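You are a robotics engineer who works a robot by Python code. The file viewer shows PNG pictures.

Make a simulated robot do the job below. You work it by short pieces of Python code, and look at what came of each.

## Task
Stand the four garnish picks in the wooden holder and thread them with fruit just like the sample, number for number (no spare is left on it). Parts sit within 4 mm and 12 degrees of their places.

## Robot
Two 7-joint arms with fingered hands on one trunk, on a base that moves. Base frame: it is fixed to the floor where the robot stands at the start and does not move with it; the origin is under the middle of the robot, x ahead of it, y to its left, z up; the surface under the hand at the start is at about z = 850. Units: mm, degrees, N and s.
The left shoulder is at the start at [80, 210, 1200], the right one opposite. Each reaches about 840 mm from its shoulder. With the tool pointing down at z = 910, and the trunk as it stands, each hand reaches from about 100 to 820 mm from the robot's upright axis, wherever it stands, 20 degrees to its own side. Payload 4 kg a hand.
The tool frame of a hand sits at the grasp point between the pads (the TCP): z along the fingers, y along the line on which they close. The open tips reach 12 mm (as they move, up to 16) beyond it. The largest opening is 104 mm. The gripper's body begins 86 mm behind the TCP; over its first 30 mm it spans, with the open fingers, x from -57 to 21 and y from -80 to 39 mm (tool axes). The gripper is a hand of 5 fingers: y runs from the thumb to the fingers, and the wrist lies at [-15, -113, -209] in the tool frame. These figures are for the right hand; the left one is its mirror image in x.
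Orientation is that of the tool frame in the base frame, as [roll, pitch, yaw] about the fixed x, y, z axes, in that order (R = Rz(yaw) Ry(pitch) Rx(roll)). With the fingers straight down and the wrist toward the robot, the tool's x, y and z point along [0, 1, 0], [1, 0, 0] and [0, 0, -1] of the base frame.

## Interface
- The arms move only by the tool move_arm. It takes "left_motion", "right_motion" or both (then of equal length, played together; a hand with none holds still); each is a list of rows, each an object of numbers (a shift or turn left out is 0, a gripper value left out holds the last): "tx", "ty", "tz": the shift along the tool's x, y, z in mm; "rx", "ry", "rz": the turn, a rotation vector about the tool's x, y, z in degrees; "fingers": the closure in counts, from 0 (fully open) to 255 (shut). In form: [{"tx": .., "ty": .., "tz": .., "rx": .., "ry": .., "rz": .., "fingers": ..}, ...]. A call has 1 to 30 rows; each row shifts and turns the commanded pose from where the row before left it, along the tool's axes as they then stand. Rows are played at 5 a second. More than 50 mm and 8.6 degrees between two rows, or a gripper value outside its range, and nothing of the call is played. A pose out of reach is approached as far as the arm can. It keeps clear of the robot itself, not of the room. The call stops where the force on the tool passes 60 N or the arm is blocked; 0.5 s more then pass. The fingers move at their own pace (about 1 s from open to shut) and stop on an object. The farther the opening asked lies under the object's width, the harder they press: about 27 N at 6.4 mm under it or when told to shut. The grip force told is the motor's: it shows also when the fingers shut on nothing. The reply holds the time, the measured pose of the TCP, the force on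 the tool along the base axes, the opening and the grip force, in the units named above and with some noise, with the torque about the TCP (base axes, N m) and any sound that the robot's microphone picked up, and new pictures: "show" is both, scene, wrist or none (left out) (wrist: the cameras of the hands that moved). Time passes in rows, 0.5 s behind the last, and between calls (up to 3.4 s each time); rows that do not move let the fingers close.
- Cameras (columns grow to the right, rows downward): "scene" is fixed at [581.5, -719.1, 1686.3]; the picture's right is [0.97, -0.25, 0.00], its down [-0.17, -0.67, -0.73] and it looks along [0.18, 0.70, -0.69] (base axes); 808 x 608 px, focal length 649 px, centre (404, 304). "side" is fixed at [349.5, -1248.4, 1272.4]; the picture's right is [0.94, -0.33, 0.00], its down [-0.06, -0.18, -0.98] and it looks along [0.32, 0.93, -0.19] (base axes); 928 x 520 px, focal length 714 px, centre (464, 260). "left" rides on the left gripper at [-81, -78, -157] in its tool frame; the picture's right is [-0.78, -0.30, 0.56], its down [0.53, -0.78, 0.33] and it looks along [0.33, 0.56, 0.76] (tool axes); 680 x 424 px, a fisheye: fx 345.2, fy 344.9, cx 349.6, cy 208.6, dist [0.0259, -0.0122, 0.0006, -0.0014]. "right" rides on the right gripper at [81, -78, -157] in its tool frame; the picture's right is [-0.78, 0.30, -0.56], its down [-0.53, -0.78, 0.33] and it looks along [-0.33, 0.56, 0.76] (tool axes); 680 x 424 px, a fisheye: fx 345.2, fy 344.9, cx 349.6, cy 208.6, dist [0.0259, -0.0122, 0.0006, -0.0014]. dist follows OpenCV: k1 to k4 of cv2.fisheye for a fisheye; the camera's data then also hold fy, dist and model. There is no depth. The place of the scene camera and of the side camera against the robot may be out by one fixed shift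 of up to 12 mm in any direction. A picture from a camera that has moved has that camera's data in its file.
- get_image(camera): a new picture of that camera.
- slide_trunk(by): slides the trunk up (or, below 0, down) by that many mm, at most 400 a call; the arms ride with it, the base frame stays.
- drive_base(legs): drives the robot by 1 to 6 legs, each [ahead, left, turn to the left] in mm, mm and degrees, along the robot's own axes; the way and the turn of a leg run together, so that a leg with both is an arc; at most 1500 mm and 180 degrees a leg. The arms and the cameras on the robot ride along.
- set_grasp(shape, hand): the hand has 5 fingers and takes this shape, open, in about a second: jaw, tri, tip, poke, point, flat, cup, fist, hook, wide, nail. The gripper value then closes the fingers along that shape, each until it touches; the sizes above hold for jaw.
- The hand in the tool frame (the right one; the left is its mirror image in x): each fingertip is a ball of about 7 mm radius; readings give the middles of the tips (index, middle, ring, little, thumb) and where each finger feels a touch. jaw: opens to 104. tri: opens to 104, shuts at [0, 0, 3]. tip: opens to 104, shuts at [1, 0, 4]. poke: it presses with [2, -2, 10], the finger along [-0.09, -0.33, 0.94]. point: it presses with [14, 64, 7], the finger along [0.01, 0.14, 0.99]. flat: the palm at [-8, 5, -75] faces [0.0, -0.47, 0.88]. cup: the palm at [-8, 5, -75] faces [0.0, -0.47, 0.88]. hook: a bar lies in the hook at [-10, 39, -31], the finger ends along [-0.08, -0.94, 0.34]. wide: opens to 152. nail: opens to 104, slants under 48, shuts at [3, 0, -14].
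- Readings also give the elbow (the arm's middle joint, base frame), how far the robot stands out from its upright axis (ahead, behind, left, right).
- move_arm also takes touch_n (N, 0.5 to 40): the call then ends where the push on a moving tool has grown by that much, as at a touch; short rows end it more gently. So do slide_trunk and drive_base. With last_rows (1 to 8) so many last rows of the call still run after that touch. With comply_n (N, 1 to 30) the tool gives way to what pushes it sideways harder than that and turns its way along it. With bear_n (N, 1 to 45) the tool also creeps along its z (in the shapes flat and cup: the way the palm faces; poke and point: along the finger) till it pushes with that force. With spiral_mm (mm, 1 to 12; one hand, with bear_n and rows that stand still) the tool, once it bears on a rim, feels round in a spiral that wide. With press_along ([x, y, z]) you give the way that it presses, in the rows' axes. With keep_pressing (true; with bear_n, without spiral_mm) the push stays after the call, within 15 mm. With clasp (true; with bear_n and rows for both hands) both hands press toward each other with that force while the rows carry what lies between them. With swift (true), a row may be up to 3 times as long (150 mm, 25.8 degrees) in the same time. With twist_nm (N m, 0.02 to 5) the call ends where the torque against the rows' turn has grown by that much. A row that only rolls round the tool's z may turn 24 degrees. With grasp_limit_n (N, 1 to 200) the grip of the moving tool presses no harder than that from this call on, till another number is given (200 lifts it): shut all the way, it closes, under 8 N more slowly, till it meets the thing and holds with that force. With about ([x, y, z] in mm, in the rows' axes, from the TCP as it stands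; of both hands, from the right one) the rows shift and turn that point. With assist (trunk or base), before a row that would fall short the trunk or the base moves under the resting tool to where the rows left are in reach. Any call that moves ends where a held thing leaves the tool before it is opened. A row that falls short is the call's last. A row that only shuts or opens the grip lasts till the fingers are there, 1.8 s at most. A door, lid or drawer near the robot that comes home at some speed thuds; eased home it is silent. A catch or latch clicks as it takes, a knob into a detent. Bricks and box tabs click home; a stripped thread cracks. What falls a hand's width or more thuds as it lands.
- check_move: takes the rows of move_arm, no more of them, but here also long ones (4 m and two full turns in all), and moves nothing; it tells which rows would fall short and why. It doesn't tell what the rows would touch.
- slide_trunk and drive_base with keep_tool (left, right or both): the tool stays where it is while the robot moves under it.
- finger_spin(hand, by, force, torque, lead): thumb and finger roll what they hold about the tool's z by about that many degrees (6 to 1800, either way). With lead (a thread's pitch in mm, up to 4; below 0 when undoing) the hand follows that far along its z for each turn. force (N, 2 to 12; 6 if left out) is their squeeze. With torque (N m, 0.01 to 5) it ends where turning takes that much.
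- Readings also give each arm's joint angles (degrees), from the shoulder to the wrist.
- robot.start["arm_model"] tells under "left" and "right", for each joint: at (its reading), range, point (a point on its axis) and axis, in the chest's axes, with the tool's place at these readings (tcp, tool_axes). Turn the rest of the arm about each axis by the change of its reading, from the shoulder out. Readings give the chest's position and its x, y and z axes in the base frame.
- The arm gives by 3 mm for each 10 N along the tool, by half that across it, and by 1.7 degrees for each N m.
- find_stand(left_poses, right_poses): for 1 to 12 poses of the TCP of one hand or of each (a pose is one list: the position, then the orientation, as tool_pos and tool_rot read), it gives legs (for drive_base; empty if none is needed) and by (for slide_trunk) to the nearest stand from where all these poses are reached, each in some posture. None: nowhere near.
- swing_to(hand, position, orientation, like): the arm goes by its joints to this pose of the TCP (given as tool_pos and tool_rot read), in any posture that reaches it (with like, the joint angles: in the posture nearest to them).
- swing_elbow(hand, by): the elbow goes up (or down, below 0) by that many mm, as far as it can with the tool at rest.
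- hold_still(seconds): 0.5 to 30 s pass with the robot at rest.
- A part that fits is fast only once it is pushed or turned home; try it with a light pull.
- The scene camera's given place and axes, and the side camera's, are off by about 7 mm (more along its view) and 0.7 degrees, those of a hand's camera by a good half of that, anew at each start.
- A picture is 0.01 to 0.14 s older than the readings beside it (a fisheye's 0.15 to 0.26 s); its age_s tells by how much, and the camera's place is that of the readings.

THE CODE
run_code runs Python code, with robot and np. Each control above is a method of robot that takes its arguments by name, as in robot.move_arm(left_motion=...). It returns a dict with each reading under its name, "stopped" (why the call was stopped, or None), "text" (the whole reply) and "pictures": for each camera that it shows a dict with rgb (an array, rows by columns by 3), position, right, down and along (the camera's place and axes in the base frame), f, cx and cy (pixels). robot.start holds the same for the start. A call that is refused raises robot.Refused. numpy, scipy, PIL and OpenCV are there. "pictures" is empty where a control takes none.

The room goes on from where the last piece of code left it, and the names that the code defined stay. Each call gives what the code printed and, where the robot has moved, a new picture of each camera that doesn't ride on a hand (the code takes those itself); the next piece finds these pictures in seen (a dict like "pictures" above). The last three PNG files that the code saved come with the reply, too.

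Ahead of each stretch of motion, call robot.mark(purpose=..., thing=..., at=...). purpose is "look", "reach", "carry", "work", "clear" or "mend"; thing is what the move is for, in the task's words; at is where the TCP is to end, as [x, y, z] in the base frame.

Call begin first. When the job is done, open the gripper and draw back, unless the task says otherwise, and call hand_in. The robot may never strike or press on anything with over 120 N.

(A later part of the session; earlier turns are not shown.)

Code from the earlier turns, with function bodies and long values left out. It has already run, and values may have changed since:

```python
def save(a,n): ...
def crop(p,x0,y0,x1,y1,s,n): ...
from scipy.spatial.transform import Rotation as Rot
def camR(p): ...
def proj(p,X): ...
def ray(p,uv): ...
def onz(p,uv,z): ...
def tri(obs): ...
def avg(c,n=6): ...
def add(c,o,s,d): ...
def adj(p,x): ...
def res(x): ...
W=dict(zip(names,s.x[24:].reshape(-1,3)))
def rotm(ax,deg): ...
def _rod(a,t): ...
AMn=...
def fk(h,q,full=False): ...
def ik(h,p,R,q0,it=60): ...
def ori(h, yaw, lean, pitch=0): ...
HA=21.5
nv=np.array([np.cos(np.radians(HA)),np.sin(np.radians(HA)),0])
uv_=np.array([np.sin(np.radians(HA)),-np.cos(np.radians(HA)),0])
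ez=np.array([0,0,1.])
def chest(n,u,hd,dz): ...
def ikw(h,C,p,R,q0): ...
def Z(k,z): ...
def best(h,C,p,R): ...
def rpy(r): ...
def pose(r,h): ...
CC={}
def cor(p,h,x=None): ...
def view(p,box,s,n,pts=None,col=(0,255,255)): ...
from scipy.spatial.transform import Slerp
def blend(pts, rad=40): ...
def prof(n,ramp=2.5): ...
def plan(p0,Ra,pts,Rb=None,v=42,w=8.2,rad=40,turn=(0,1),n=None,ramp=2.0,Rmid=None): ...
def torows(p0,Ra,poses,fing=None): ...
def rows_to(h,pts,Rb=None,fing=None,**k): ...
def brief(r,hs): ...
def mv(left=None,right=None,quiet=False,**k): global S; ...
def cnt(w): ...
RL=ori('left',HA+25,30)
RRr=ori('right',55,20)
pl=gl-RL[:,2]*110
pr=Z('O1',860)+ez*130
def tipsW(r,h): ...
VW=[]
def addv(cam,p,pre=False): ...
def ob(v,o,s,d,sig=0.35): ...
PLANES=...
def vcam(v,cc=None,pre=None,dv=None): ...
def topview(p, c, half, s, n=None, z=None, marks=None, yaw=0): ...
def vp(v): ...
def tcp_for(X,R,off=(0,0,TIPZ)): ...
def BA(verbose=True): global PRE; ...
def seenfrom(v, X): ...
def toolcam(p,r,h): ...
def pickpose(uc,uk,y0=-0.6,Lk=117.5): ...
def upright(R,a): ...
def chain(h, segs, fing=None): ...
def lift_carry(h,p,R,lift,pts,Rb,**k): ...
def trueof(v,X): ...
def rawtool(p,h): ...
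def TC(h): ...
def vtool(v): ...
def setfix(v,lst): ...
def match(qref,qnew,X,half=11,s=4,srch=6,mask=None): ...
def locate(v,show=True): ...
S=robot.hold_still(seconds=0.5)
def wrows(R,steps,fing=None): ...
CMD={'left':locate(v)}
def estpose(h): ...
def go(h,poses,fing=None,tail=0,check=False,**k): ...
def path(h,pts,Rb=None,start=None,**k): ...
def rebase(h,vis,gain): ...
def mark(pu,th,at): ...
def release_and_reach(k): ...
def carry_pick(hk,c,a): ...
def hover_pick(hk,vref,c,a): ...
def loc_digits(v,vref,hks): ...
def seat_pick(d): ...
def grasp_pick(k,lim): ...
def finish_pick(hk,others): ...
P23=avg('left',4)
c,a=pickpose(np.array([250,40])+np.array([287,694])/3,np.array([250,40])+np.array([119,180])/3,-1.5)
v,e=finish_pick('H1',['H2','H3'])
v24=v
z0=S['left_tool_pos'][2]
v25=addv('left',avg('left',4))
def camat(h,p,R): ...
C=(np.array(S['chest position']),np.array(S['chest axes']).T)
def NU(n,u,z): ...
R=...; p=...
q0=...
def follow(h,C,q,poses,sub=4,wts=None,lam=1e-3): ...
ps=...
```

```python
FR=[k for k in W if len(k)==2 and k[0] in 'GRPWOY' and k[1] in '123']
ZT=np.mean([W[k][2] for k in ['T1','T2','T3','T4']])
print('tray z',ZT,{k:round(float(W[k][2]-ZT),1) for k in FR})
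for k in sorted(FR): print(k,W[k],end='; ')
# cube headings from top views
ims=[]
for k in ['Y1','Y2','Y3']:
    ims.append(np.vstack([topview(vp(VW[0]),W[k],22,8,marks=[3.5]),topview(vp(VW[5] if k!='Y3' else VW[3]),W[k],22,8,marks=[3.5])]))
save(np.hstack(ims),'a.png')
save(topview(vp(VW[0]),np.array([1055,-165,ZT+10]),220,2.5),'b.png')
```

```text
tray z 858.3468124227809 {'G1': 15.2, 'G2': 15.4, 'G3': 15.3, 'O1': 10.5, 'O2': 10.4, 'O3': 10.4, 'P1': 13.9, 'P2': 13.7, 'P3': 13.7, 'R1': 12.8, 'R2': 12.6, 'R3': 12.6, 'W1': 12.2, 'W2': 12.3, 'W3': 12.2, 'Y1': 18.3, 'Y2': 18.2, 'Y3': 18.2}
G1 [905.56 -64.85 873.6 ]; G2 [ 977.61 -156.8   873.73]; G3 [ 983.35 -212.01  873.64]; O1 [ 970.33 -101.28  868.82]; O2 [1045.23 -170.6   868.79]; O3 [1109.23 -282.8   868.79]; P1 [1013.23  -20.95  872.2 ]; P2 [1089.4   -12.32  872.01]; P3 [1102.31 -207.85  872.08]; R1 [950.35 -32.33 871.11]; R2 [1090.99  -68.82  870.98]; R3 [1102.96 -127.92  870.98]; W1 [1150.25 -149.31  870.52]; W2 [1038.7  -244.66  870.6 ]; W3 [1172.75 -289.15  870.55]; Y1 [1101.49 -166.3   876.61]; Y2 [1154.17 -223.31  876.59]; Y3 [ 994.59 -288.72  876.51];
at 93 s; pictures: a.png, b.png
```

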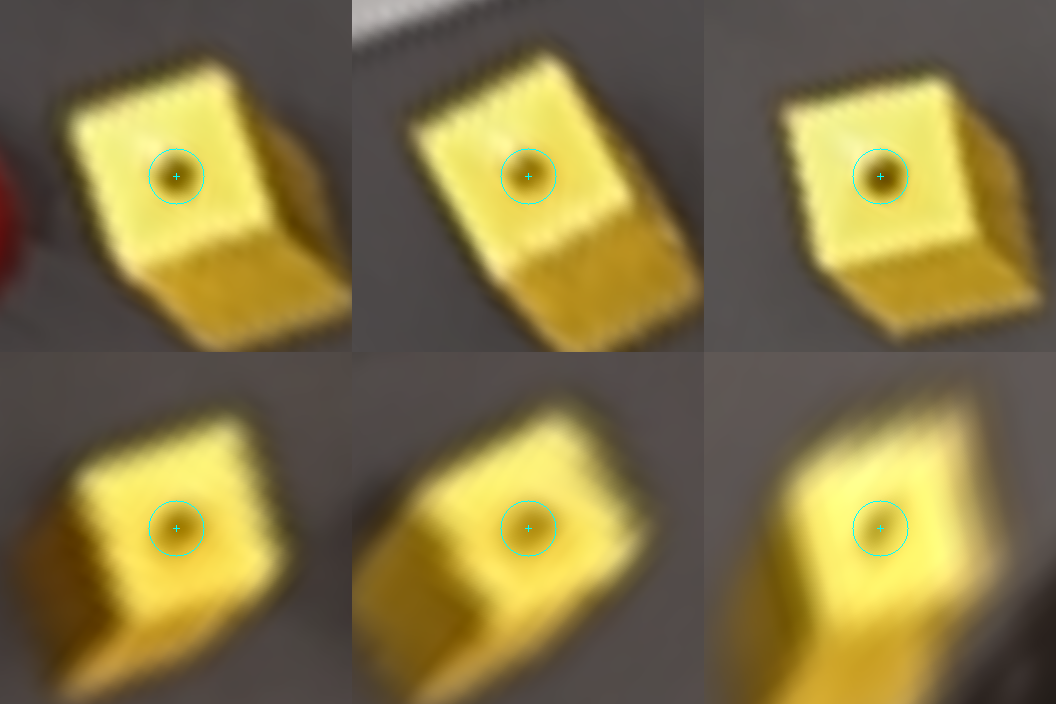

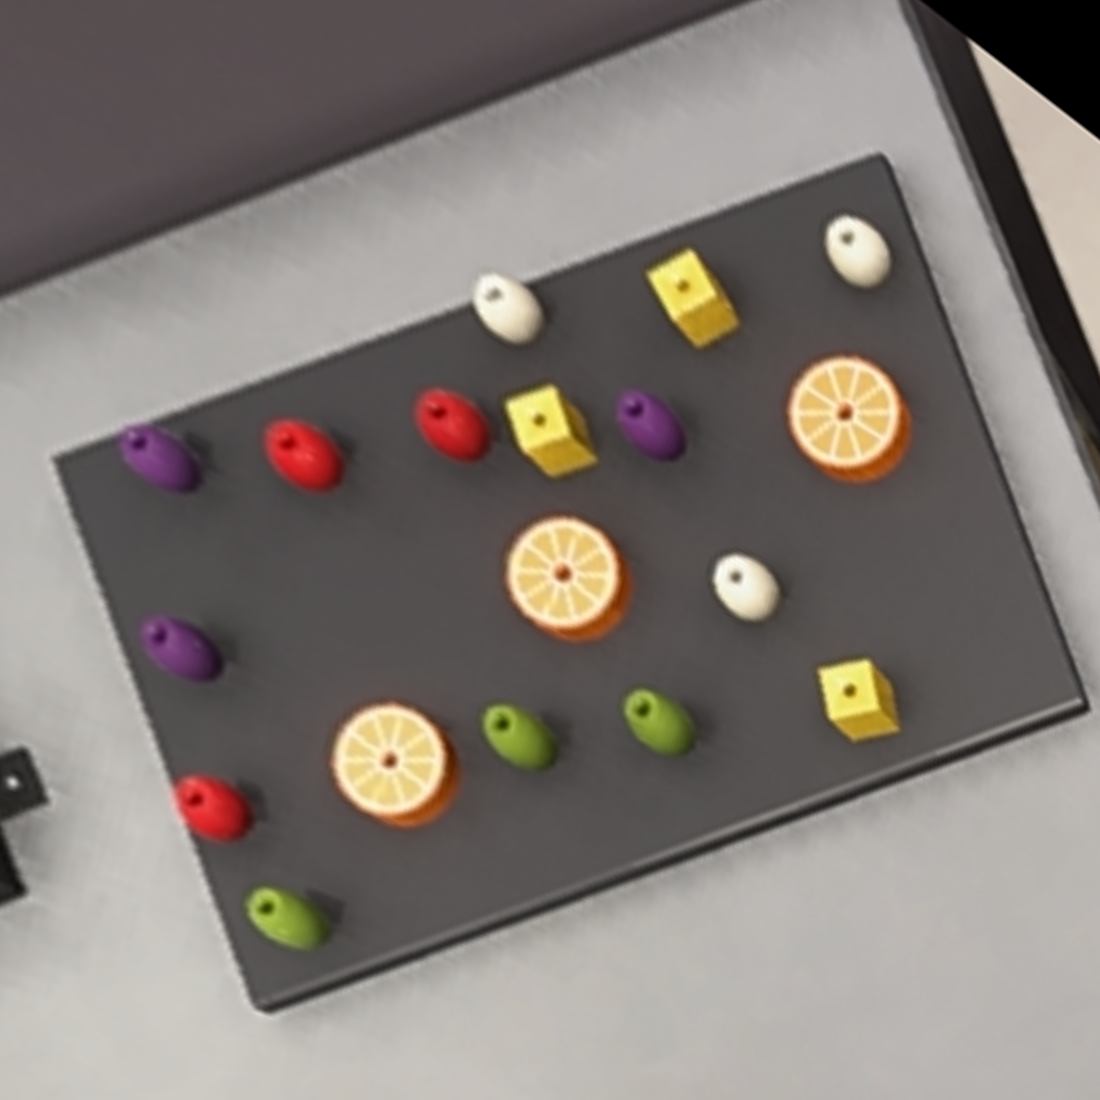

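```python
WID=dict(G=21,P=21,R=23,W=23.5,Y=20.5,O=46); HGT=dict(G=28,P=25.5,R=22,W=21.5,Y=17.5,O=9.5)
def centre(k): return W[k]-ez*(HGT[k[0]]/2 if k[0] in 'OY' else 0)
def gpoint(k): return W[k]-ez*(2.5 if k[0]=='O' else 7.5 if k[0]=='Y' else 0)
def hand_spheres(hw):
    return [((0,hw,3.3),7.5),((1,hw+3,-13),8),((3,0.5*hw+24,-37),9.5),((0,-hw,3),8),((0,-hw-2,-17),10),((3,-(0.5*hw+20),-52),13),
     ((-11,33,-40),9),((-10,8,-36),8),((-27,30,-40),9),((-26,4,-40),8),((-44,22,-38),9),((-40,0,-44),8),((-42,11,-40),8)]
def fruit_clear(k,yaw,left,lean=20):
    R=ori('right',yaw,lean); g=tcp_for(gpoint(k),R); m=99
    for j in left:
        if j==k: continue
        c=centre(j)
        for s,r in hand_spheres(WID[k[0]]/2+14):
            X=g+R@np.array(s); dh=np.hypot(*(X-c)[:2]); dz=X[2]-c[2]
            if j[0] in 'OY': d=np.hypot(max(dh-WID[j[0]]/2*(1.3 if j[0]=='Y' else 1),0),max(dz-HGT[j[0]]/2,0))
            else: d=np.hypot(dh,max(dz-(HGT[j[0]]-WID[j[0]])/2,0))-WID[j[0]]/2
            m=min(m,d-r)
    return m
SEQ=[('O1',1),('R1',1),('Y3',1),('R2',1),('G1',2),('W2',2),('W1',2),('G2',2),('Y2',3),('P1',3),('O2',3),('P3',3),('P2',4),('Y1',4),('R3',4),('O3',4)]
C2=(C[0]+ez*70,C[1])
left=list(FR)
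for k,n in SEQ:
    ys=(0,15,30,45,60,75,90) if k[0]!='Y' else (dict(Y1=21,Y2=29,Y3=10)[k],)
    row=[]
    for y in ys:
        o=ikw('right',C2,gpoint(k),ori('right',y,20),[45,40,-45,60,50,-70,-10]); row.append((y,round(fruit_clear(k,y,left)),round(o[2]) if o[1]<2 else -1))
    print(k,row); left.remove(k)
```

```text
O1 [(0, -3, 55), (15, 3, 58), (30, 11, 53), (45, 18, 45), (60, 8, 40), (75, 0, 37), (90, -2, 32)]
R1 [(0, 13, 57), (15, 10, 59), (30, 10, 58), (45, 12, 52), (60, 9, 47), (75, 2, 42), (90, 5, 37)]
Y3 [(10, 25, 45)]
R2 [(0, 6, 63), (15, 12, 59), (30, 17, 51), (45, 25, 38), (60, 19, 20), (75, 15, -1), (90, 13, -1)]
G1 [(0, 46, 47), (15, 41, 48), (30, 44, 52), (45, 51, 46), (60, 56, 39), (75, 46, 36), (90, 42, 33)]
W2 [(0, 26, 56), (15, 20, 48), (30, 16, 41), (45, 16, 36), (60, 18, 33), (75, 17, 28), (90, 7, 11)]
W1 [(0, 6, 52), (15, 5, 44), (30, 5, 32), (45, 9, 8), (60, 15, -1), (75, 22, -1), (90, 25, -1)]
G2 [(0, 5, 52), (15, 10, 54), (30, 17, 46), (45, 20, 38), (60, 15, 34), (75, 12, 31), (90, 12, 27)]
Y2 [(29, 17, 29)]
P1 [(0, 34, 62), (15, 32, 64), (30, 31, 61), (45, 23, 57), (60, 13, 49), (75, 8, 35), (90, 13, 13)]
O2 [(0, -1, 62), (15, -2, 56), (30, -1, 50), (45, 1, 44), (60, 4, 39), (75, 4, 29), (90, 5, 4)]
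P3 [(0, 18, 62), (15, 22, 57), (30, 16, 50), (45, 9, 37), (60, 3, 16), (75, -2, -1), (90, -4, -1)]
P2 [(0, 45, 57), (15, 52, 53), (30, 58, 46), (45, 68, 33), (60, 72, 11), (75, 70, -1), (90, 70, -1)]
Y1 [(21, 17, 57)]
R3 [(0, 73, 65), (15, 79, 59), (30, 85, 50), (45, 95, 37), (60, 97, 16), (75, 96, -1), (90, 96, -1)]
O3 [(0, 7, 59), (15, 10, 52), (30, 15, 42), (45, 7, 26), (60, 0, -1), (75, 4, -1), (90, 10, -1)]
at 93 s; pictures: none, as the robot has not moved
```

```python
SEQ=[('O1',1,45),('R1',1,45),('Y3',1,10),('R2',1,45),('G1',2,60),('W2',2,45),('W3',2,15),('G2',2,45),('Y2',3,29),('P1',3,45),('O3',3,30),('P3',3,20),('P2',4,35),('Y1',4,21),('R3',4,35),('O2',4,55)]
left=list(FR)
for k,n,y in SEQ: print(k,round(fruit_clear(k,y,left)),end=' '); left.remove(k)
print()
LEAN=20; RT=ori('right',HA+90,LEAN); ZK=1007.3; ZC=892.0
def carry_path(start,n,hov,Rb=None):
    p,R=start; Rb=RT if Rb is None else Rb
    ps=[(p+ez*z,R) for z in (4,14)]
    ps+=plan(ps[-1][0],R,[p+ez*60,hov+nv*55+uv_*45+ez*12,hov],Rb,rad=60,turn=(0.05,0.9),ramp=2.5,v=45)
    return ps
def reach_path(start,k,y,back=32):
    p,R=start; Rg=ori('right',y,LEAN); g=tcp_for(gpoint(k),Rg); pre=g+ez*back
    a=p+nv*45+ez*30; a[2]=max(a[2],945)
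    b=NU(740,300,965)
    return plan(p,R,[a,b,pre+ez*35,pre] if p@uv_<200 else [a,pre+ez*45,pre],Rg,rad=55,turn=(0.15,0.9),ramp=2.5,v=45),g,Rg
def segd(X,a,b):
    t=np.clip((X-a)@(b-a)/((b-a)@(b-a)),0,1); return np.linalg.norm(a+t*(b-a)-X)
def armclear(out):
    m=1e9
    for q,pts,e in out:
        for n in range(1,5):
            for z in (1007,960):
                X=Z('H%d'%n,z); m=min(m,segd(X,pts[3],pts[4]),segd(X,pts[4],pts[5]),segd(X,pts[2],pts[3]))
    return m
def margin(out,h='right'): return min(np.minimum(q-AMn[h]['rng'][:,0],AMn[h]['rng'][:,1]-q).min() for q,_,_ in out)
def simulate(C,q0,seq,verbose=True):
    k,n,y=seq[0]; Rg=ori('right',y,LEAN); g=tcp_for(gpoint(k),Rg)
    q,e,_=ik('right',C[1].T@(g-C[0]),C[1].T@Rg,q0,it=12); st=(g,Rg); print('start',q,e); hs={}
    for i,(k,n,y) in enumerate(seq):
        hov=Z('H%d'%n,ZK+25); low=Z('H%d'%n,ZC+hs.get(n,0)+HGT[k[0]]/2+3); hs[n]=hs.get(n,0)+HGT[k[0]]
        ps=carry_path(st,n,hov); n1=len(ps); ps+=[(low,RT)]
        if i+1<len(seq):
            p2,g,Rg=reach_path((low,RT),seq[i+1][0],seq[i+1][2]); ps+=p2+[(g,Rg)]; st=(g,Rg)
        out=follow('right',C,q,ps,sub=2); q=out[-1][0]
        if verbose: print(k,n1,len(ps)-n1,'clear',round(armclear(out)),'mg',round(margin(out)),'err',round(max(o[2] for o in out),1),'min elbow z',round(min(o[1][3][2] for o in out)),'q@low',out[n1][0].round(),'elb',out[n1][1][3].round())
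simulate(C2,[65,35,-60,65,65,-70,-15],SEQ)
```

```text
O1 18 R1 12 Y3 25 R2 25 G1 56 W2 16 W3 10 G2 20 Y2 22 P1 23 O3 51 P3 20 P2 61 Y1 3 R3 7 O2 24 
start [ 71.31  26.34 -64.6   77.04  54.49 -60.02 -19.89] 3.6360903269140377e-13
O1 17 16 clear 113 mg 35 err 0.0 min elbow z 1042 q@low [-14.  51. -63.  49.  78. -54. -25.] elb [ 752. -137. 1122.]
R1 16 21 clear 124 mg 0 err 0.4 min elbow z 1029 q@low [-13.  52. -64.  51.  78. -55. -23.] elb [ 759. -138. 1127.]
Y3 21 19 clear 151 mg 3 err 0.0 min elbow z 1172 q@low [ -8.  66. -92.  54. 103. -43. -20.] elb [ 803. -121. 1198.]
R2 19 16 clear 167 mg 31 err 0.0 min elbow z 1174 q@low [ -7.  69. -93.  57. 104. -44. -17.] elb [ 810. -120. 1213.]
G1 14 19 clear 131 mg 21 err 0.0 min elbow z 1180 q@low [   7.   64. -102.   69.  102.  -39.  -21.] elb [ 841. -184. 1192.]
W2 19 22 clear 150 mg 22 err 0.0 min elbow z 1183 q@low [   8.   68. -102.   72.  103.  -39.  -17.] elb [ 849. -183. 1211.]
W3 22 16 clear 168 mg 26 err 0.0 min elbow z 1188 q@low [   8.   71. -102.   75.  104.  -40.  -15.] elb [ 855. -183. 1226.]
G2 17 20 clear 189 mg 27 err 0.0 min elbow z 1183 q@low [   9.   74. -102.   77.  105.  -41.  -12.] elb [ 861. -183. 1243.]
Y2 19 16 clear 128 mg 31 err 0.0 min elbow z 1186 q@low [  23.   65. -110.   81.  102.  -37.  -24.] elb [ 866. -253. 1199.]
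P1 14 19 clear 144 mg 23 err 0.0 min elbow z 1185 q@low [  23.   68. -110.   84.  102.  -38.  -21.] elb [ 872. -254. 1214.]
O3 19 20 clear 157 mg 23 err 0.0 min elbow z 1187 q@low [  23.   71. -109.   86.  104.  -38.  -19.] elb [ 877. -253. 1229.]
P3 18 17 clear 172 mg 31 err 0.0 min elbow z 1204 q@low [  24.   73. -109.   88.  104.  -38.  -17.] elb [ 881. -254. 1241.]
P2 16 20 clear 169 mg 23 err 0.0 min elbow z 1206 q@low [  39.   66. -115.   91.  102.  -39.  -30.] elb [ 872. -331. 1206.]
Y1 18 17 clear 182 mg 28 err 0.0 min elbow z 1195 q@low [  39.   69. -115.   94.  103.  -39.  -27.] elb [ 877. -332. 1222.]
R3 16 15 clear 195 mg 34 err 0.0 min elbow z 1186 q@low [  39.   72. -113.   96.  104.  -40.  -25.] elb [ 882. -332. 1236.]
O2 15 1 clear 206 mg 34 err 0.0 min elbow z 1188 q@low [  39.   75. -113.   98.  106.  -40.  -24.] elb [ 885. -332. 1249.]
at 93 s; pictures: none, as the robot has not moved
```

```python
def evalseq(seq):
    left=list(FR);o=[]
    for k,n,y in seq: o.append((k,y,round(fruit_clear(k,y,left)))); left.remove(k)
    print(o)
for y in (0,15,30,40): print(y,round(fruit_clear('R3',y,[k for k in FR if k not in('O1','R1','Y3')])),round(fruit_clear('W1',y,[k for k in FR if k not in('O1','R1','Y3','R3','W2')])))
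SEQ=[('O1',1,45),('R1',1,45),('Y3',1,10),('R3',1,30),('G1',2,60),('W2',2,45),('W1',2,20),('G2',2,45),('Y2',3,29),('P1',3,45),('O3',3,30),('P3',3,20),('P2',4,35),('Y1',4,21),('R2',4,45),('O2',4,55)]
evalseq(SEQ)
simulate(C,[55,30,-40,75,50,-75,-25],SEQ)
simulate(C2,[50,28,-35,70,45,-70,-20],SEQ)
```

```text
0 11 6
15 14 5
30 9 5
40 6 8
[('O1', 45, 18), ('R1', 45, 12), ('Y3', 10, 25), ('R3', 30, 9), ('G1', 60, 56), ('W2', 45, 16), ('W1', 20, 5), ('G2', 45, 20), ('Y2', 29, 17), ('P1', 45, 21), ('O3', 30, 15), ('P3', 20, 20), ('P2', 35, 24), ('Y1', 21, 3), ('R2', 45, 54), ('O2', 55, 24)]
start [ 57.72  22.96 -40.41  86.99  45.71 -76.28 -17.2 ] 1.5334405176660555e-13
O1 17 16 clear 84 mg 26 err 0.0 min elbow z 968 q@low [-14.  51. -52.  59.  67. -65. -17.] elb [ 749. -137. 1051.]
R1 16 21 clear 94 mg 21 err 0.0 min elbow z 952 q@low [-14.  52. -52.  60.  68. -67. -16.] elb [ 754. -134. 1056.]
Y3 21 20 clear 106 mg 19 err 0.0 min elbow z 953 q@low [-13.  54. -52.  62.  68. -68. -13.] elb [ 759. -131. 1063.]
R3 20 16 clear 118 mg 24 err 0.0 min elbow z 966 q@low [-13.  56. -52.  63.  69. -70. -11.] elb [ 763. -128. 1070.]
G1 14 19 clear 101 mg 19 err 0.0 min elbow z 966 q@low [  2.  43. -57.  77.  65. -72. -15.] elb [ 768. -203. 1024.]
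W2 19 20 clear 118 mg 18 err 0.0 min elbow z 987 q@low [  3.  46. -57.  79.  67. -74. -12.] elb [ 777. -197. 1034.]
W1 19 16 clear 133 mg 23 err 0.0 min elbow z 972 q@low [  2.  48. -56.  81.  68. -76. -10.] elb [ 783. -192. 1042.]
G2 17 20 clear 150 mg 23 err 0.0 min elbow z 973 q@low [  2.  51. -56.  82.  70. -78.  -7.] elb [ 792. -186. 1054.]
Y2 19 16 clear 124 mg 19 err 0.0 min elbow z 995 q@low [ 20.  36. -63.  90.  65. -79. -20.] elb [ 760. -270. 1001.]
P1 14 19 clear 138 mg 21 err 0.0 min elbow z 996 q@low [ 20.  38. -62.  92.  66. -80. -17.] elb [ 771. -265. 1008.]
O3 19 20 clear 151 mg 18 err 0.0 min elbow z 992 q@low [ 19.  41. -62.  93.  68. -81. -14.] elb [ 781. -261. 1017.]
P3 18 17 clear 163 mg 22 err 0.0 min elbow z 1003 q@low [ 19.  43. -62.  94.  70. -82. -12.] elb [ 790. -257. 1025.]
P2 16 20 clear 169 mg 17 err 0.0 min elbow z 986 q@low [ 40.  30. -69.  99.  65. -87. -26.] elb [ 737. -326.  986.]
Y1 18 16 clear 182 mg 16 err 0.0 min elbow z 994 q@low [ 38.  33. -68. 101.  68. -88. -23.] elb [ 751. -324.  994.]
R2 15 15 clear 195 mg 17 err 0.0 min elbow z 1002 q@low [ 37.  36. -66. 103.  70. -90. -19.] elb [ 764. -320. 1002.]
O2 15 1 clear 205 mg 16 err 0.0 min elbow z 1009 q@low [ 36.  38. -65. 104.  72. -90. -17.] elb [ 775. -317. 1009.]
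start [ 54.12  18.42 -35.78  77.04  44.86 -67.81 -27.24] 5.252442853304995e-13
O1 17 16 clear 103 mg 32 err 0.0 min elbow z 1023 q@low [-18.  46. -49.  49.  68. -59. -27.] elb [ 728. -140. 1103.]
R1 16 21 clear 113 mg 29 err 0.0 min elbow z 1019 q@low [-17.  47. -50.  51.  67. -60. -25.] elb [ 733. -140. 1106.]
Y3 21 20 clear 126 mg 26 err 0.0 min elbow z 1019 q@low [-16.  48. -50.  54.  67. -62. -22.] elb [ 739. -140. 1111.]
R3 20 16 clear 138 mg 29 err 0.0 min elbow z 1026 q@low [-15.  49. -50.  57.  66. -64. -19.] elb [ 743. -138. 1115.]
G1 14 19 clear 109 mg 23 err 0.0 min elbow z 1027 q@low [ -0.  37. -55.  69.  63. -66. -25.] elb [ 741. -211. 1073.]
W2 19 20 clear 126 mg 22 err 0.0 min elbow z 1033 q@low [  1.  38. -55.  72.  63. -69. -22.] elb [ 748. -209. 1078.]
W1 19 16 clear 141 mg 27 err 0.0 min elbow z 1028 q@low [  1.  40. -55.  75.  63. -71. -19.] elb [ 754. -206. 1083.]
G2 17 20 clear 159 mg 26 err 0.0 min elbow z 1032 q@low [  1.  42. -55.  77.  64. -73. -16.] elb [ 762. -201. 1090.]
Y2 19 16 clear 125 mg 22 err 0.0 min elbow z 1039 q@low [ 18.  27. -60.  81.  59. -74. -31.] elb [ 723. -276. 1049.]
P1 14 19 clear 140 mg 24 err 0.0 min elbow z 1042 q@low [ 19.  29. -60.  84.  60. -76. -28.] elb [ 731. -275. 1053.]
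O3 19 20 clear 153 mg 20 err 0.0 min elbow z 1038 q@low [ 19.  31. -60.  86.  61. -78. -25.] elb [ 739. -273. 1057.]
P3 18 17 clear 166 mg 24 err 0.0 min elbow z 1047 q@low [ 19.  33. -61.  88.  62. -79. -22.] elb [ 748. -270. 1063.]
P2 16 20 clear 169 mg 18 err 0.0 min elbow z 1035 q@low [ 40.  20. -66.  91.  57. -85. -39.] elb [ 687. -325. 1035.]
Y1 18 16 clear 182 mg 18 err 0.0 min elbow z 1039 q@low [ 40.  22. -67.  94.  59. -86. -35.] elb [ 699. -325. 1039.]
R2 15 15 clear 195 mg 18 err 0.0 min elbow z 1043 q@low [ 39.  24. -67.  96.  61. -88. -32.] elb [ 710. -324. 1043.]
O2 15 1 clear 205 mg 18 err 0.0 min elbow z 1047 q@low [ 39.  26. -66.  98.  62. -88. -29.] elb [ 720. -323. 1047.]
at 93 s; pictures: none, as the robot has not moved
```

```python
p,R=CMD['left']; cand=[]
for n in (540,580,620):
 for u in (-110,-150):
  for z in (950,980):
   for yaw in (15,0,-15):
    for pit in (-10,-20,-30):
     pp=NU(n,u,z);Rp=ori('left',HA+yaw,30,pit); q=camat('left',pp,Rp)
     U=np.array([proj(q,Z(k,zz)) for k in ['H1','H4'] for zz in (880,1010,1045)])
     if U[:,1].min()<12 or U[:,0].max()>665 or U[0,0]<385: continue
     o=follow('left',C,S['left_joint angles'],plan(p,R,[p-R[:,2]*55,pp],Rp,n=5),sub=2)
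     cp=q['position']
     cand.append((margin(o,'left'),(n,u,z,yaw,pit),round(cp@nv),round(cp@uv_),round(cp[2]),U[[0,1,4]].round().tolist(),o[-1][1][3].round()))
cand.sort(key=lambda c:-c[0])
for c_ in cand[:14]: print(c_)
# right swing
Rg=ori('right',45,LEAN); g=tcp_for(gpoint('O1'),Rg); pre=g+ez*70
ql,e,pts=ik('right',C[1].T@(pre-C[0]),C[1].T@Rg,[62,36,-48,85,55,-80,-15],it=12); print(ql,e)
qa=np.array(S['right_joint angles'])
for s in np.linspace(0,1,9):
    t,Rt,pts,_=fk('right',qa+(ql-qa)*s,True); print((C[0]+C[1]@t).round(),(C[1]@Rt)[:,2],'elb',(C[0]+C[1]@pts[3]).round())
```

```text
(np.float64(7.736494898741029), (580, -110, 950, 0, -30), 421, -114, 1066, [[469.0, 252.0], [455.0, 105.0], [636.0, 71.0]], array([338.,  75., 952.]))
(np.float64(6.857306614999459), (580, -150, 950, 0, -30), 421, -154, 1066, [[506.0, 237.0], [499.0, 95.0], [653.0, 68.0]], array([330., 112., 959.]))
(np.float64(6.369100187099065), (580, -110, 980, 0, -30), 421, -114, 1096, [[470.0, 277.0], [460.0, 144.0], [636.0, 98.0]], array([336.,  86., 954.]))
(np.float64(5.947122031272173), (580, -110, 950, 0, -20), 443, -114, 1092, [[462.0, 234.0], [461.0, 93.0], [644.0, 62.0]], array([336.,  90., 954.]))
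(np.float64(5.490515348286976), (580, -150, 980, 0, -30), 421, -154, 1096, [[506.0, 263.0], [502.0, 132.0], [653.0, 94.0]], array([329., 121., 962.]))
(np.float64(5.303719489299738), (580, -150, 950, 0, -20), 443, -154, 1092, [[499.0, 221.0], [507.0, 84.0], [661.0, 60.0]], array([329., 125., 963.]))
(np.float64(5.119106877872767), (620, -110, 950, -15, -30), 467, -155, 1066, [[465.0, 262.0], [450.0, 111.0], [594.0, 67.0]], array([335., 135., 966.]))
(np.float64(4.034893791020082), (620, -150, 950, -15, -30), 467, -195, 1066, [[496.0, 242.0], [488.0, 98.0], [606.0, 63.0]], array([330., 169., 981.]))
(np.float64(4.004752330062303), (620, -110, 950, -15, -20), 489, -149, 1092, [[458.0, 246.0], [457.0, 101.0], [601.0, 51.0]], array([336., 146., 971.]))
(np.float64(3.890178688246422), (580, -110, 980, 0, -20), 443, -114, 1122, [[462.0, 257.0], [462.0, 132.0], [641.0, 89.0]], array([334., 103., 957.]))
(np.float64(3.880038963632316), (620, -110, 980, -15, -30), 467, -155, 1096, [[467.0, 288.0], [456.0, 151.0], [595.0, 92.0]], array([335., 143., 969.]))
(np.float64(3.3080469209834718), (540, -110, 980, 0, -20), 403, -114, 1122, [[443.0, 233.0], [438.0, 114.0], [614.0, 77.0]], array([298.,  88., 958.]))
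(np.float64(3.2895204965107467), (580, -150, 980, 0, -20), 443, -154, 1122, [[497.0, 244.0], [506.0, 121.0], [658.0, 86.0]], array([327., 136., 967.]))
(np.float64(3.281912087924482), (580, -110, 950, 0, -10), 470, -114, 1113, [[457.0, 217.0], [469.0, 83.0], [654.0, 56.0]], array([334., 108., 958.]))
[ 62.56  32.64 -48.34  93.89  51.83 -81.57  -5.36] 2.976779484129185e-13
[ 971. -107.  993.] [-0.28  0.2  -0.94] elb [ 738.  -94. 1085.]
[1024. -138. 1026.] [-0.1   0.17 -0.98] elb [ 763. -130. 1068.]
[1058. -159. 1055.] [ 0.04  0.12 -0.99] elb [ 780. -171. 1052.]
[1076. -168. 1070.] [ 0.12  0.09 -0.99] elb [ 788. -212. 1037.]
[1081. -166. 1069.] [ 0.16  0.08 -0.98] elb [ 789. -253. 1025.]
[1074. -156. 1051.] [ 0.13  0.08 -0.99] elb [ 781. -292. 1014.]
[1053. -141. 1018.] [ 0.05  0.12 -0.99] elb [ 767. -327. 1005.]
[1018. -123.  978.] [-0.08  0.17 -0.98] elb [ 747. -356.  997.]
[ 971. -102.  939.] [-0.24  0.24 -0.94] elb [ 724. -380.  990.]
at 93 s; pictures: none, as the robot has not moved
```

```python
p,R=CMD['left']; pp=NU(580,-115,962); Rp=ori('left',HA,30,-28)
mark('clear','garnish pick',pp)
go('left',[(p,R)],fing=cnt(34),quiet=True)
go('left',path('left',[p-R[:,2]*55,pp],Rp,turn=(0.25,1),v=35),check=True)
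pre=g+ez*55
mark('reach','orange slice',g)
eul=Rot.from_matrix(Rg).as_euler('xyz',degrees=True)
S=robot.swing_to(hand='right',position=[float(x) for x in pre],orientation=[float(x) for x in eul],like=[float(x) for x in ql]); brief(S,['right']); print(pre,eul)
CMD['right']=(pre,Rg)
PL=avg('left',6); PR=avg('right',4)
view(cor(PL,'left'),(340,0,680,330),4,'a.png',W)
view(cor(PR,'right'),(100,100,560,424),3,'b.png',W);
```

```text
t 95.8 stopped: stopped in row 2 (left hand): the held thing left the tool; the commanded pose is now the measured one
  left [601.3, 239.7, 891.6] [-179.8, 28.7, 126.9] F [-0.1, -0.1, 0.7] T [0.0, 0.01, 0.02] w 28.6 gf 10.2 tips [-2.1, 13.1, 0.9] [-0.9, -15.6, 0.8] q [45.7, -2.9, -15.0, 111.8, 39.0, -85.8, -15.6] elb [334.3, 5.5, 951.9]
  extra {"left joints allow a turn about the tool's z of": [190.0, -70.0], 'stopped in row 2 (left hand)': 'the held thing left the tool; the commanded pose is now the measured one'}
t 96.8 stopped: stopped (left hand): the held thing left the tool; the commanded pose is now the measured one
  right [979.1, -103.3, 995.4] [179.5, -18.9, 145.4] F [0.3, -0.4, -0.4] T [0.0, 0.04, 0.01] w 60.3 gf 0.1 tips [0.2, 38.3, 3.5] [-0.2, -39.0, 3.1] q [-13.5, 57.9, 69.1, 91.1, -12.3, -115.1, -61.2] elb [741.3, -94.4, 1085.3]
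  extra {'stopped (left hand)': 'the held thing left the tool; the commanded pose is now the measured one'}
[ 971.11 -102.05  924.33] [180. -20. 135.]
a.png origin (340, 0) scale 4
b.png origin (100, 100) scale 3
at 97 s; pictures: scene, side, a.png, b.png
```

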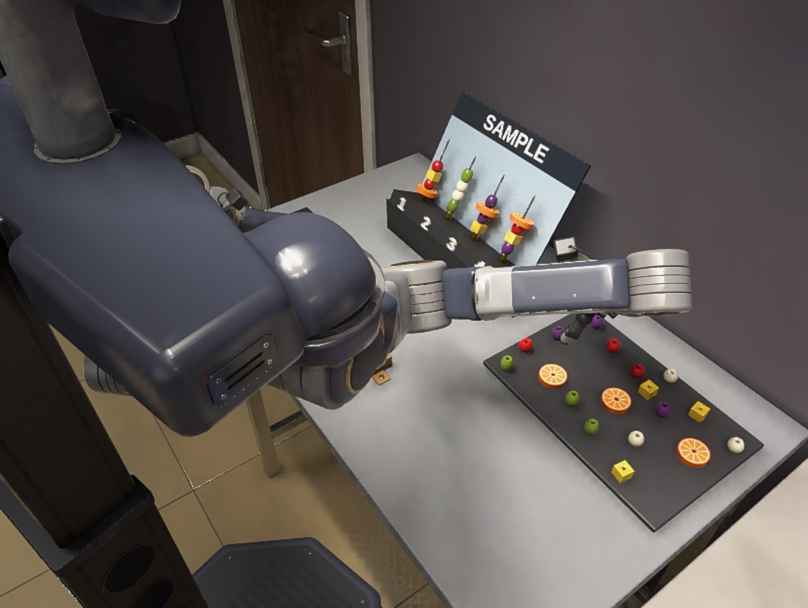

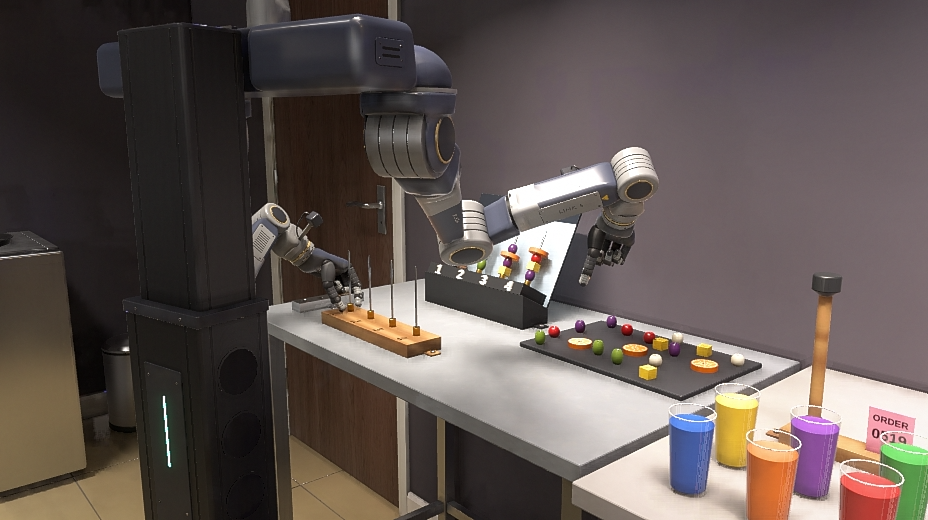

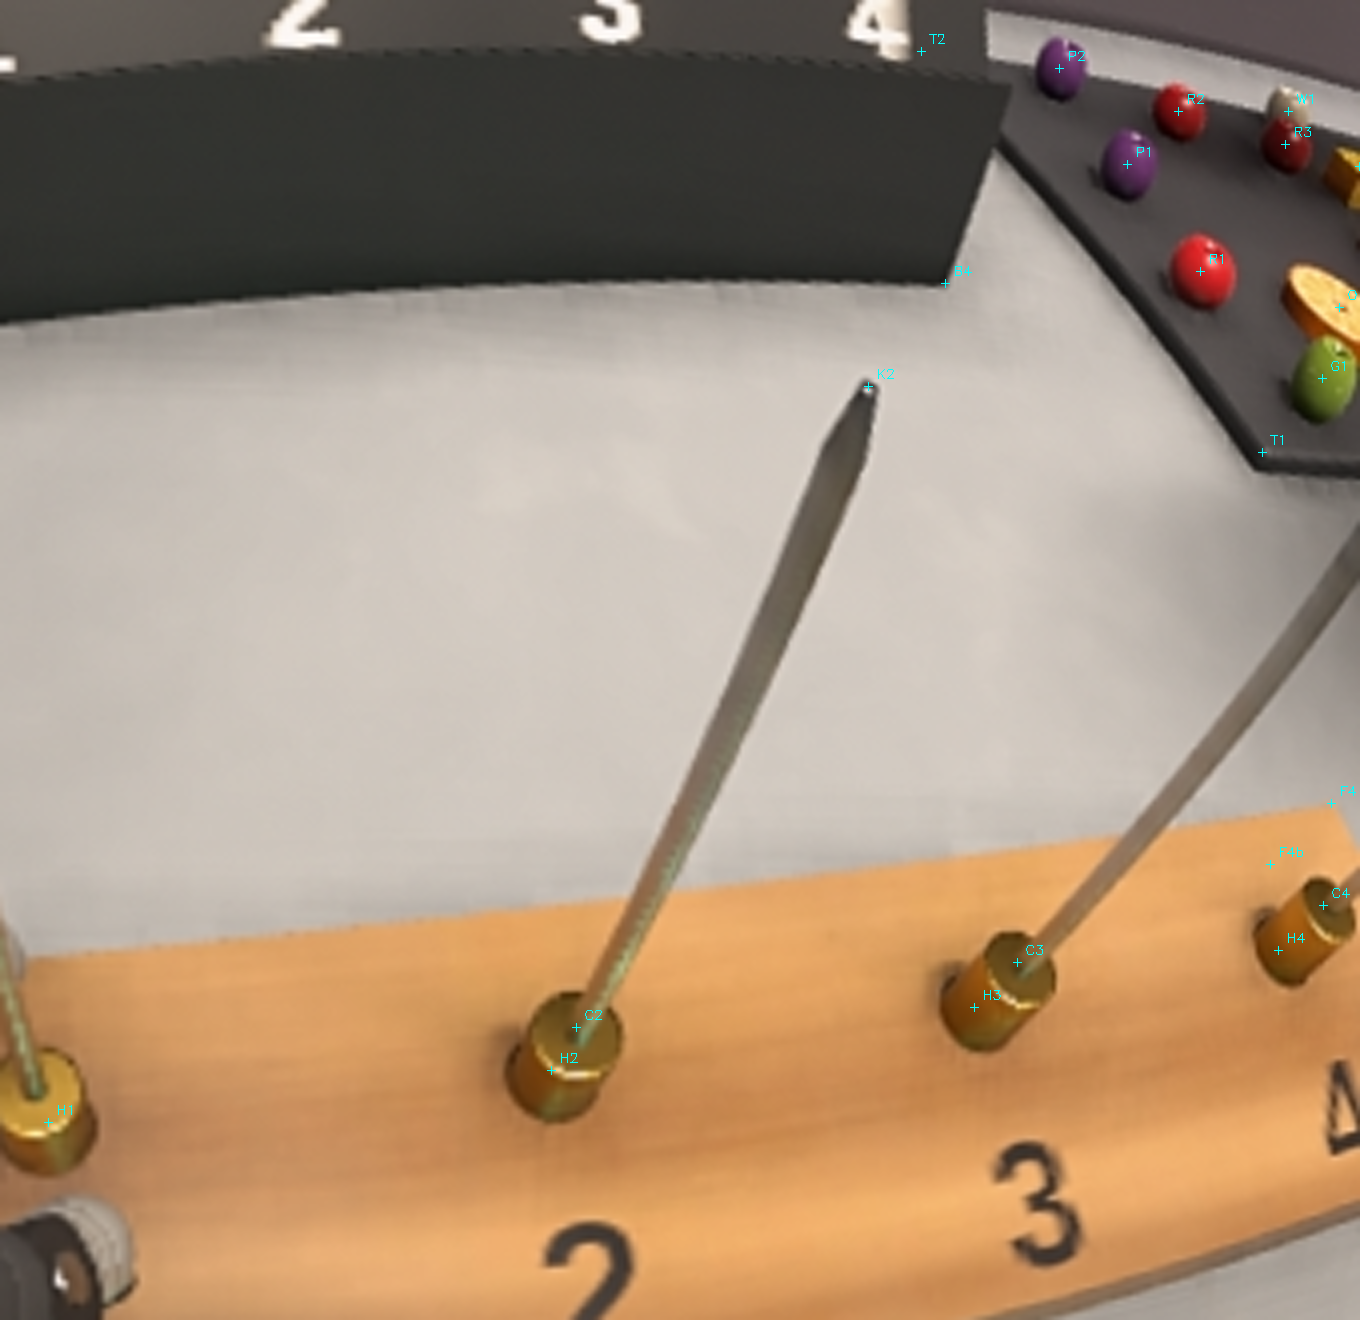

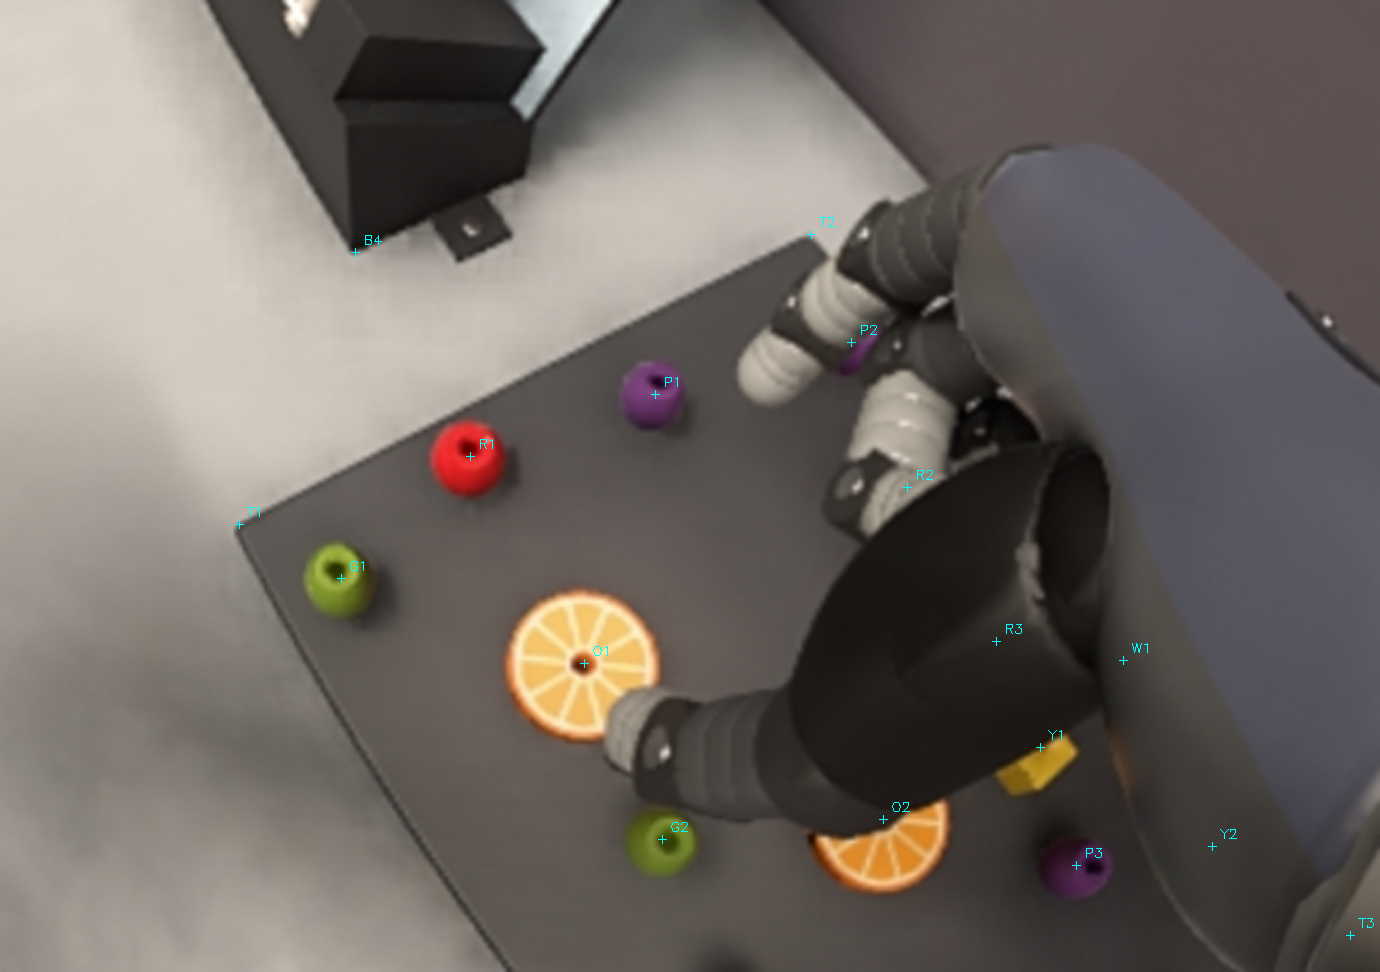

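```python
brief(S,['left'])
assert S['left_gripper_width']>26
CMD['left']=estpose('left'); p,R=CMD['left']
mark('clear','garnish pick',pp)
go('left',path('left',[p-R[:,2]*55,pp],Rp,turn=(0.25,1),v=35),fing=cnt(34),check=True)
if not S['stopped']:
    mark('reach','orange slice',g)
    S=robot.swing_to(hand='right',position=[float(x) for x in pre],orientation=[float(x) for x in eul],like=[float(x) for x in ql]); brief(S,['right']); print(pre,eul)
CMD['right']=(pre,Rg)
PL=avg('left',6); PR=avg('right',4)
view(cor(PL,'left'),(340,0,680,330),4,'a.png',W)
view(cor(PR,'right'),(100,100,560,424),3,'b.png',W);
```

```text
t 96.8 stopped: stopped (left hand): the held thing left the tool; the commanded pose is now the measured one
  left [601.3, 240.1, 891.6] [-179.8, 28.7, 126.9] F [-0.8, 0.0, -0.9] T [0.05, -0.02, 0.0] w 33.3 gf 0.1 tips [-0.3, 23.7, 3.3] [-0.6, -25.0, 3.6] q [45.7, -2.8, -15.1, 111.8, 38.9, -85.9, -15.6] elb [334.3, 5.5, 951.9]
  extra {'stopped (left hand)': 'the held thing left the tool; the commanded pose is now the measured one'}
t 98.9 stopped: None
  left [498.0, 320.6, 961.4] [148.2, 26.1, 96.1] F [0.9, 0.3, -0.6] T [0.02, 0.01, 0.0] w 33.5 gf 0.0 tips [-0.3, 23.7, 3.3] [-0.6, -25.0, 3.6] q [62.2, 13.2, 2.2, 94.3, 75.0, -109.0, -49.7] elb [338.4, 89.1, 953.8]
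  extra {"left joints allow a turn about the tool's z of": [140.0, -100.0]}
t 102.9 stopped: None
  right [970.0, -102.5, 924.0] [-179.8, -19.8, 135.0] F [0.1, -0.2, -0.4] T [0.01, 0.03, 0.0] w 60.3 gf 0.0 tips [0.2, 38.3, 3.5] [-0.2, -39.0, 3.1] q [61.6, 29.4, -45.7, 93.3, 49.7, -81.7, -8.7] elb [713.7, -368.7, 985.0]
[ 971.11 -102.05  924.33] [180. -20. 135.]
a.png origin (340, 0) scale 4
b.png origin (100, 100) scale 3
at 103 s; pictures: scene, side, a.png, b.png
```

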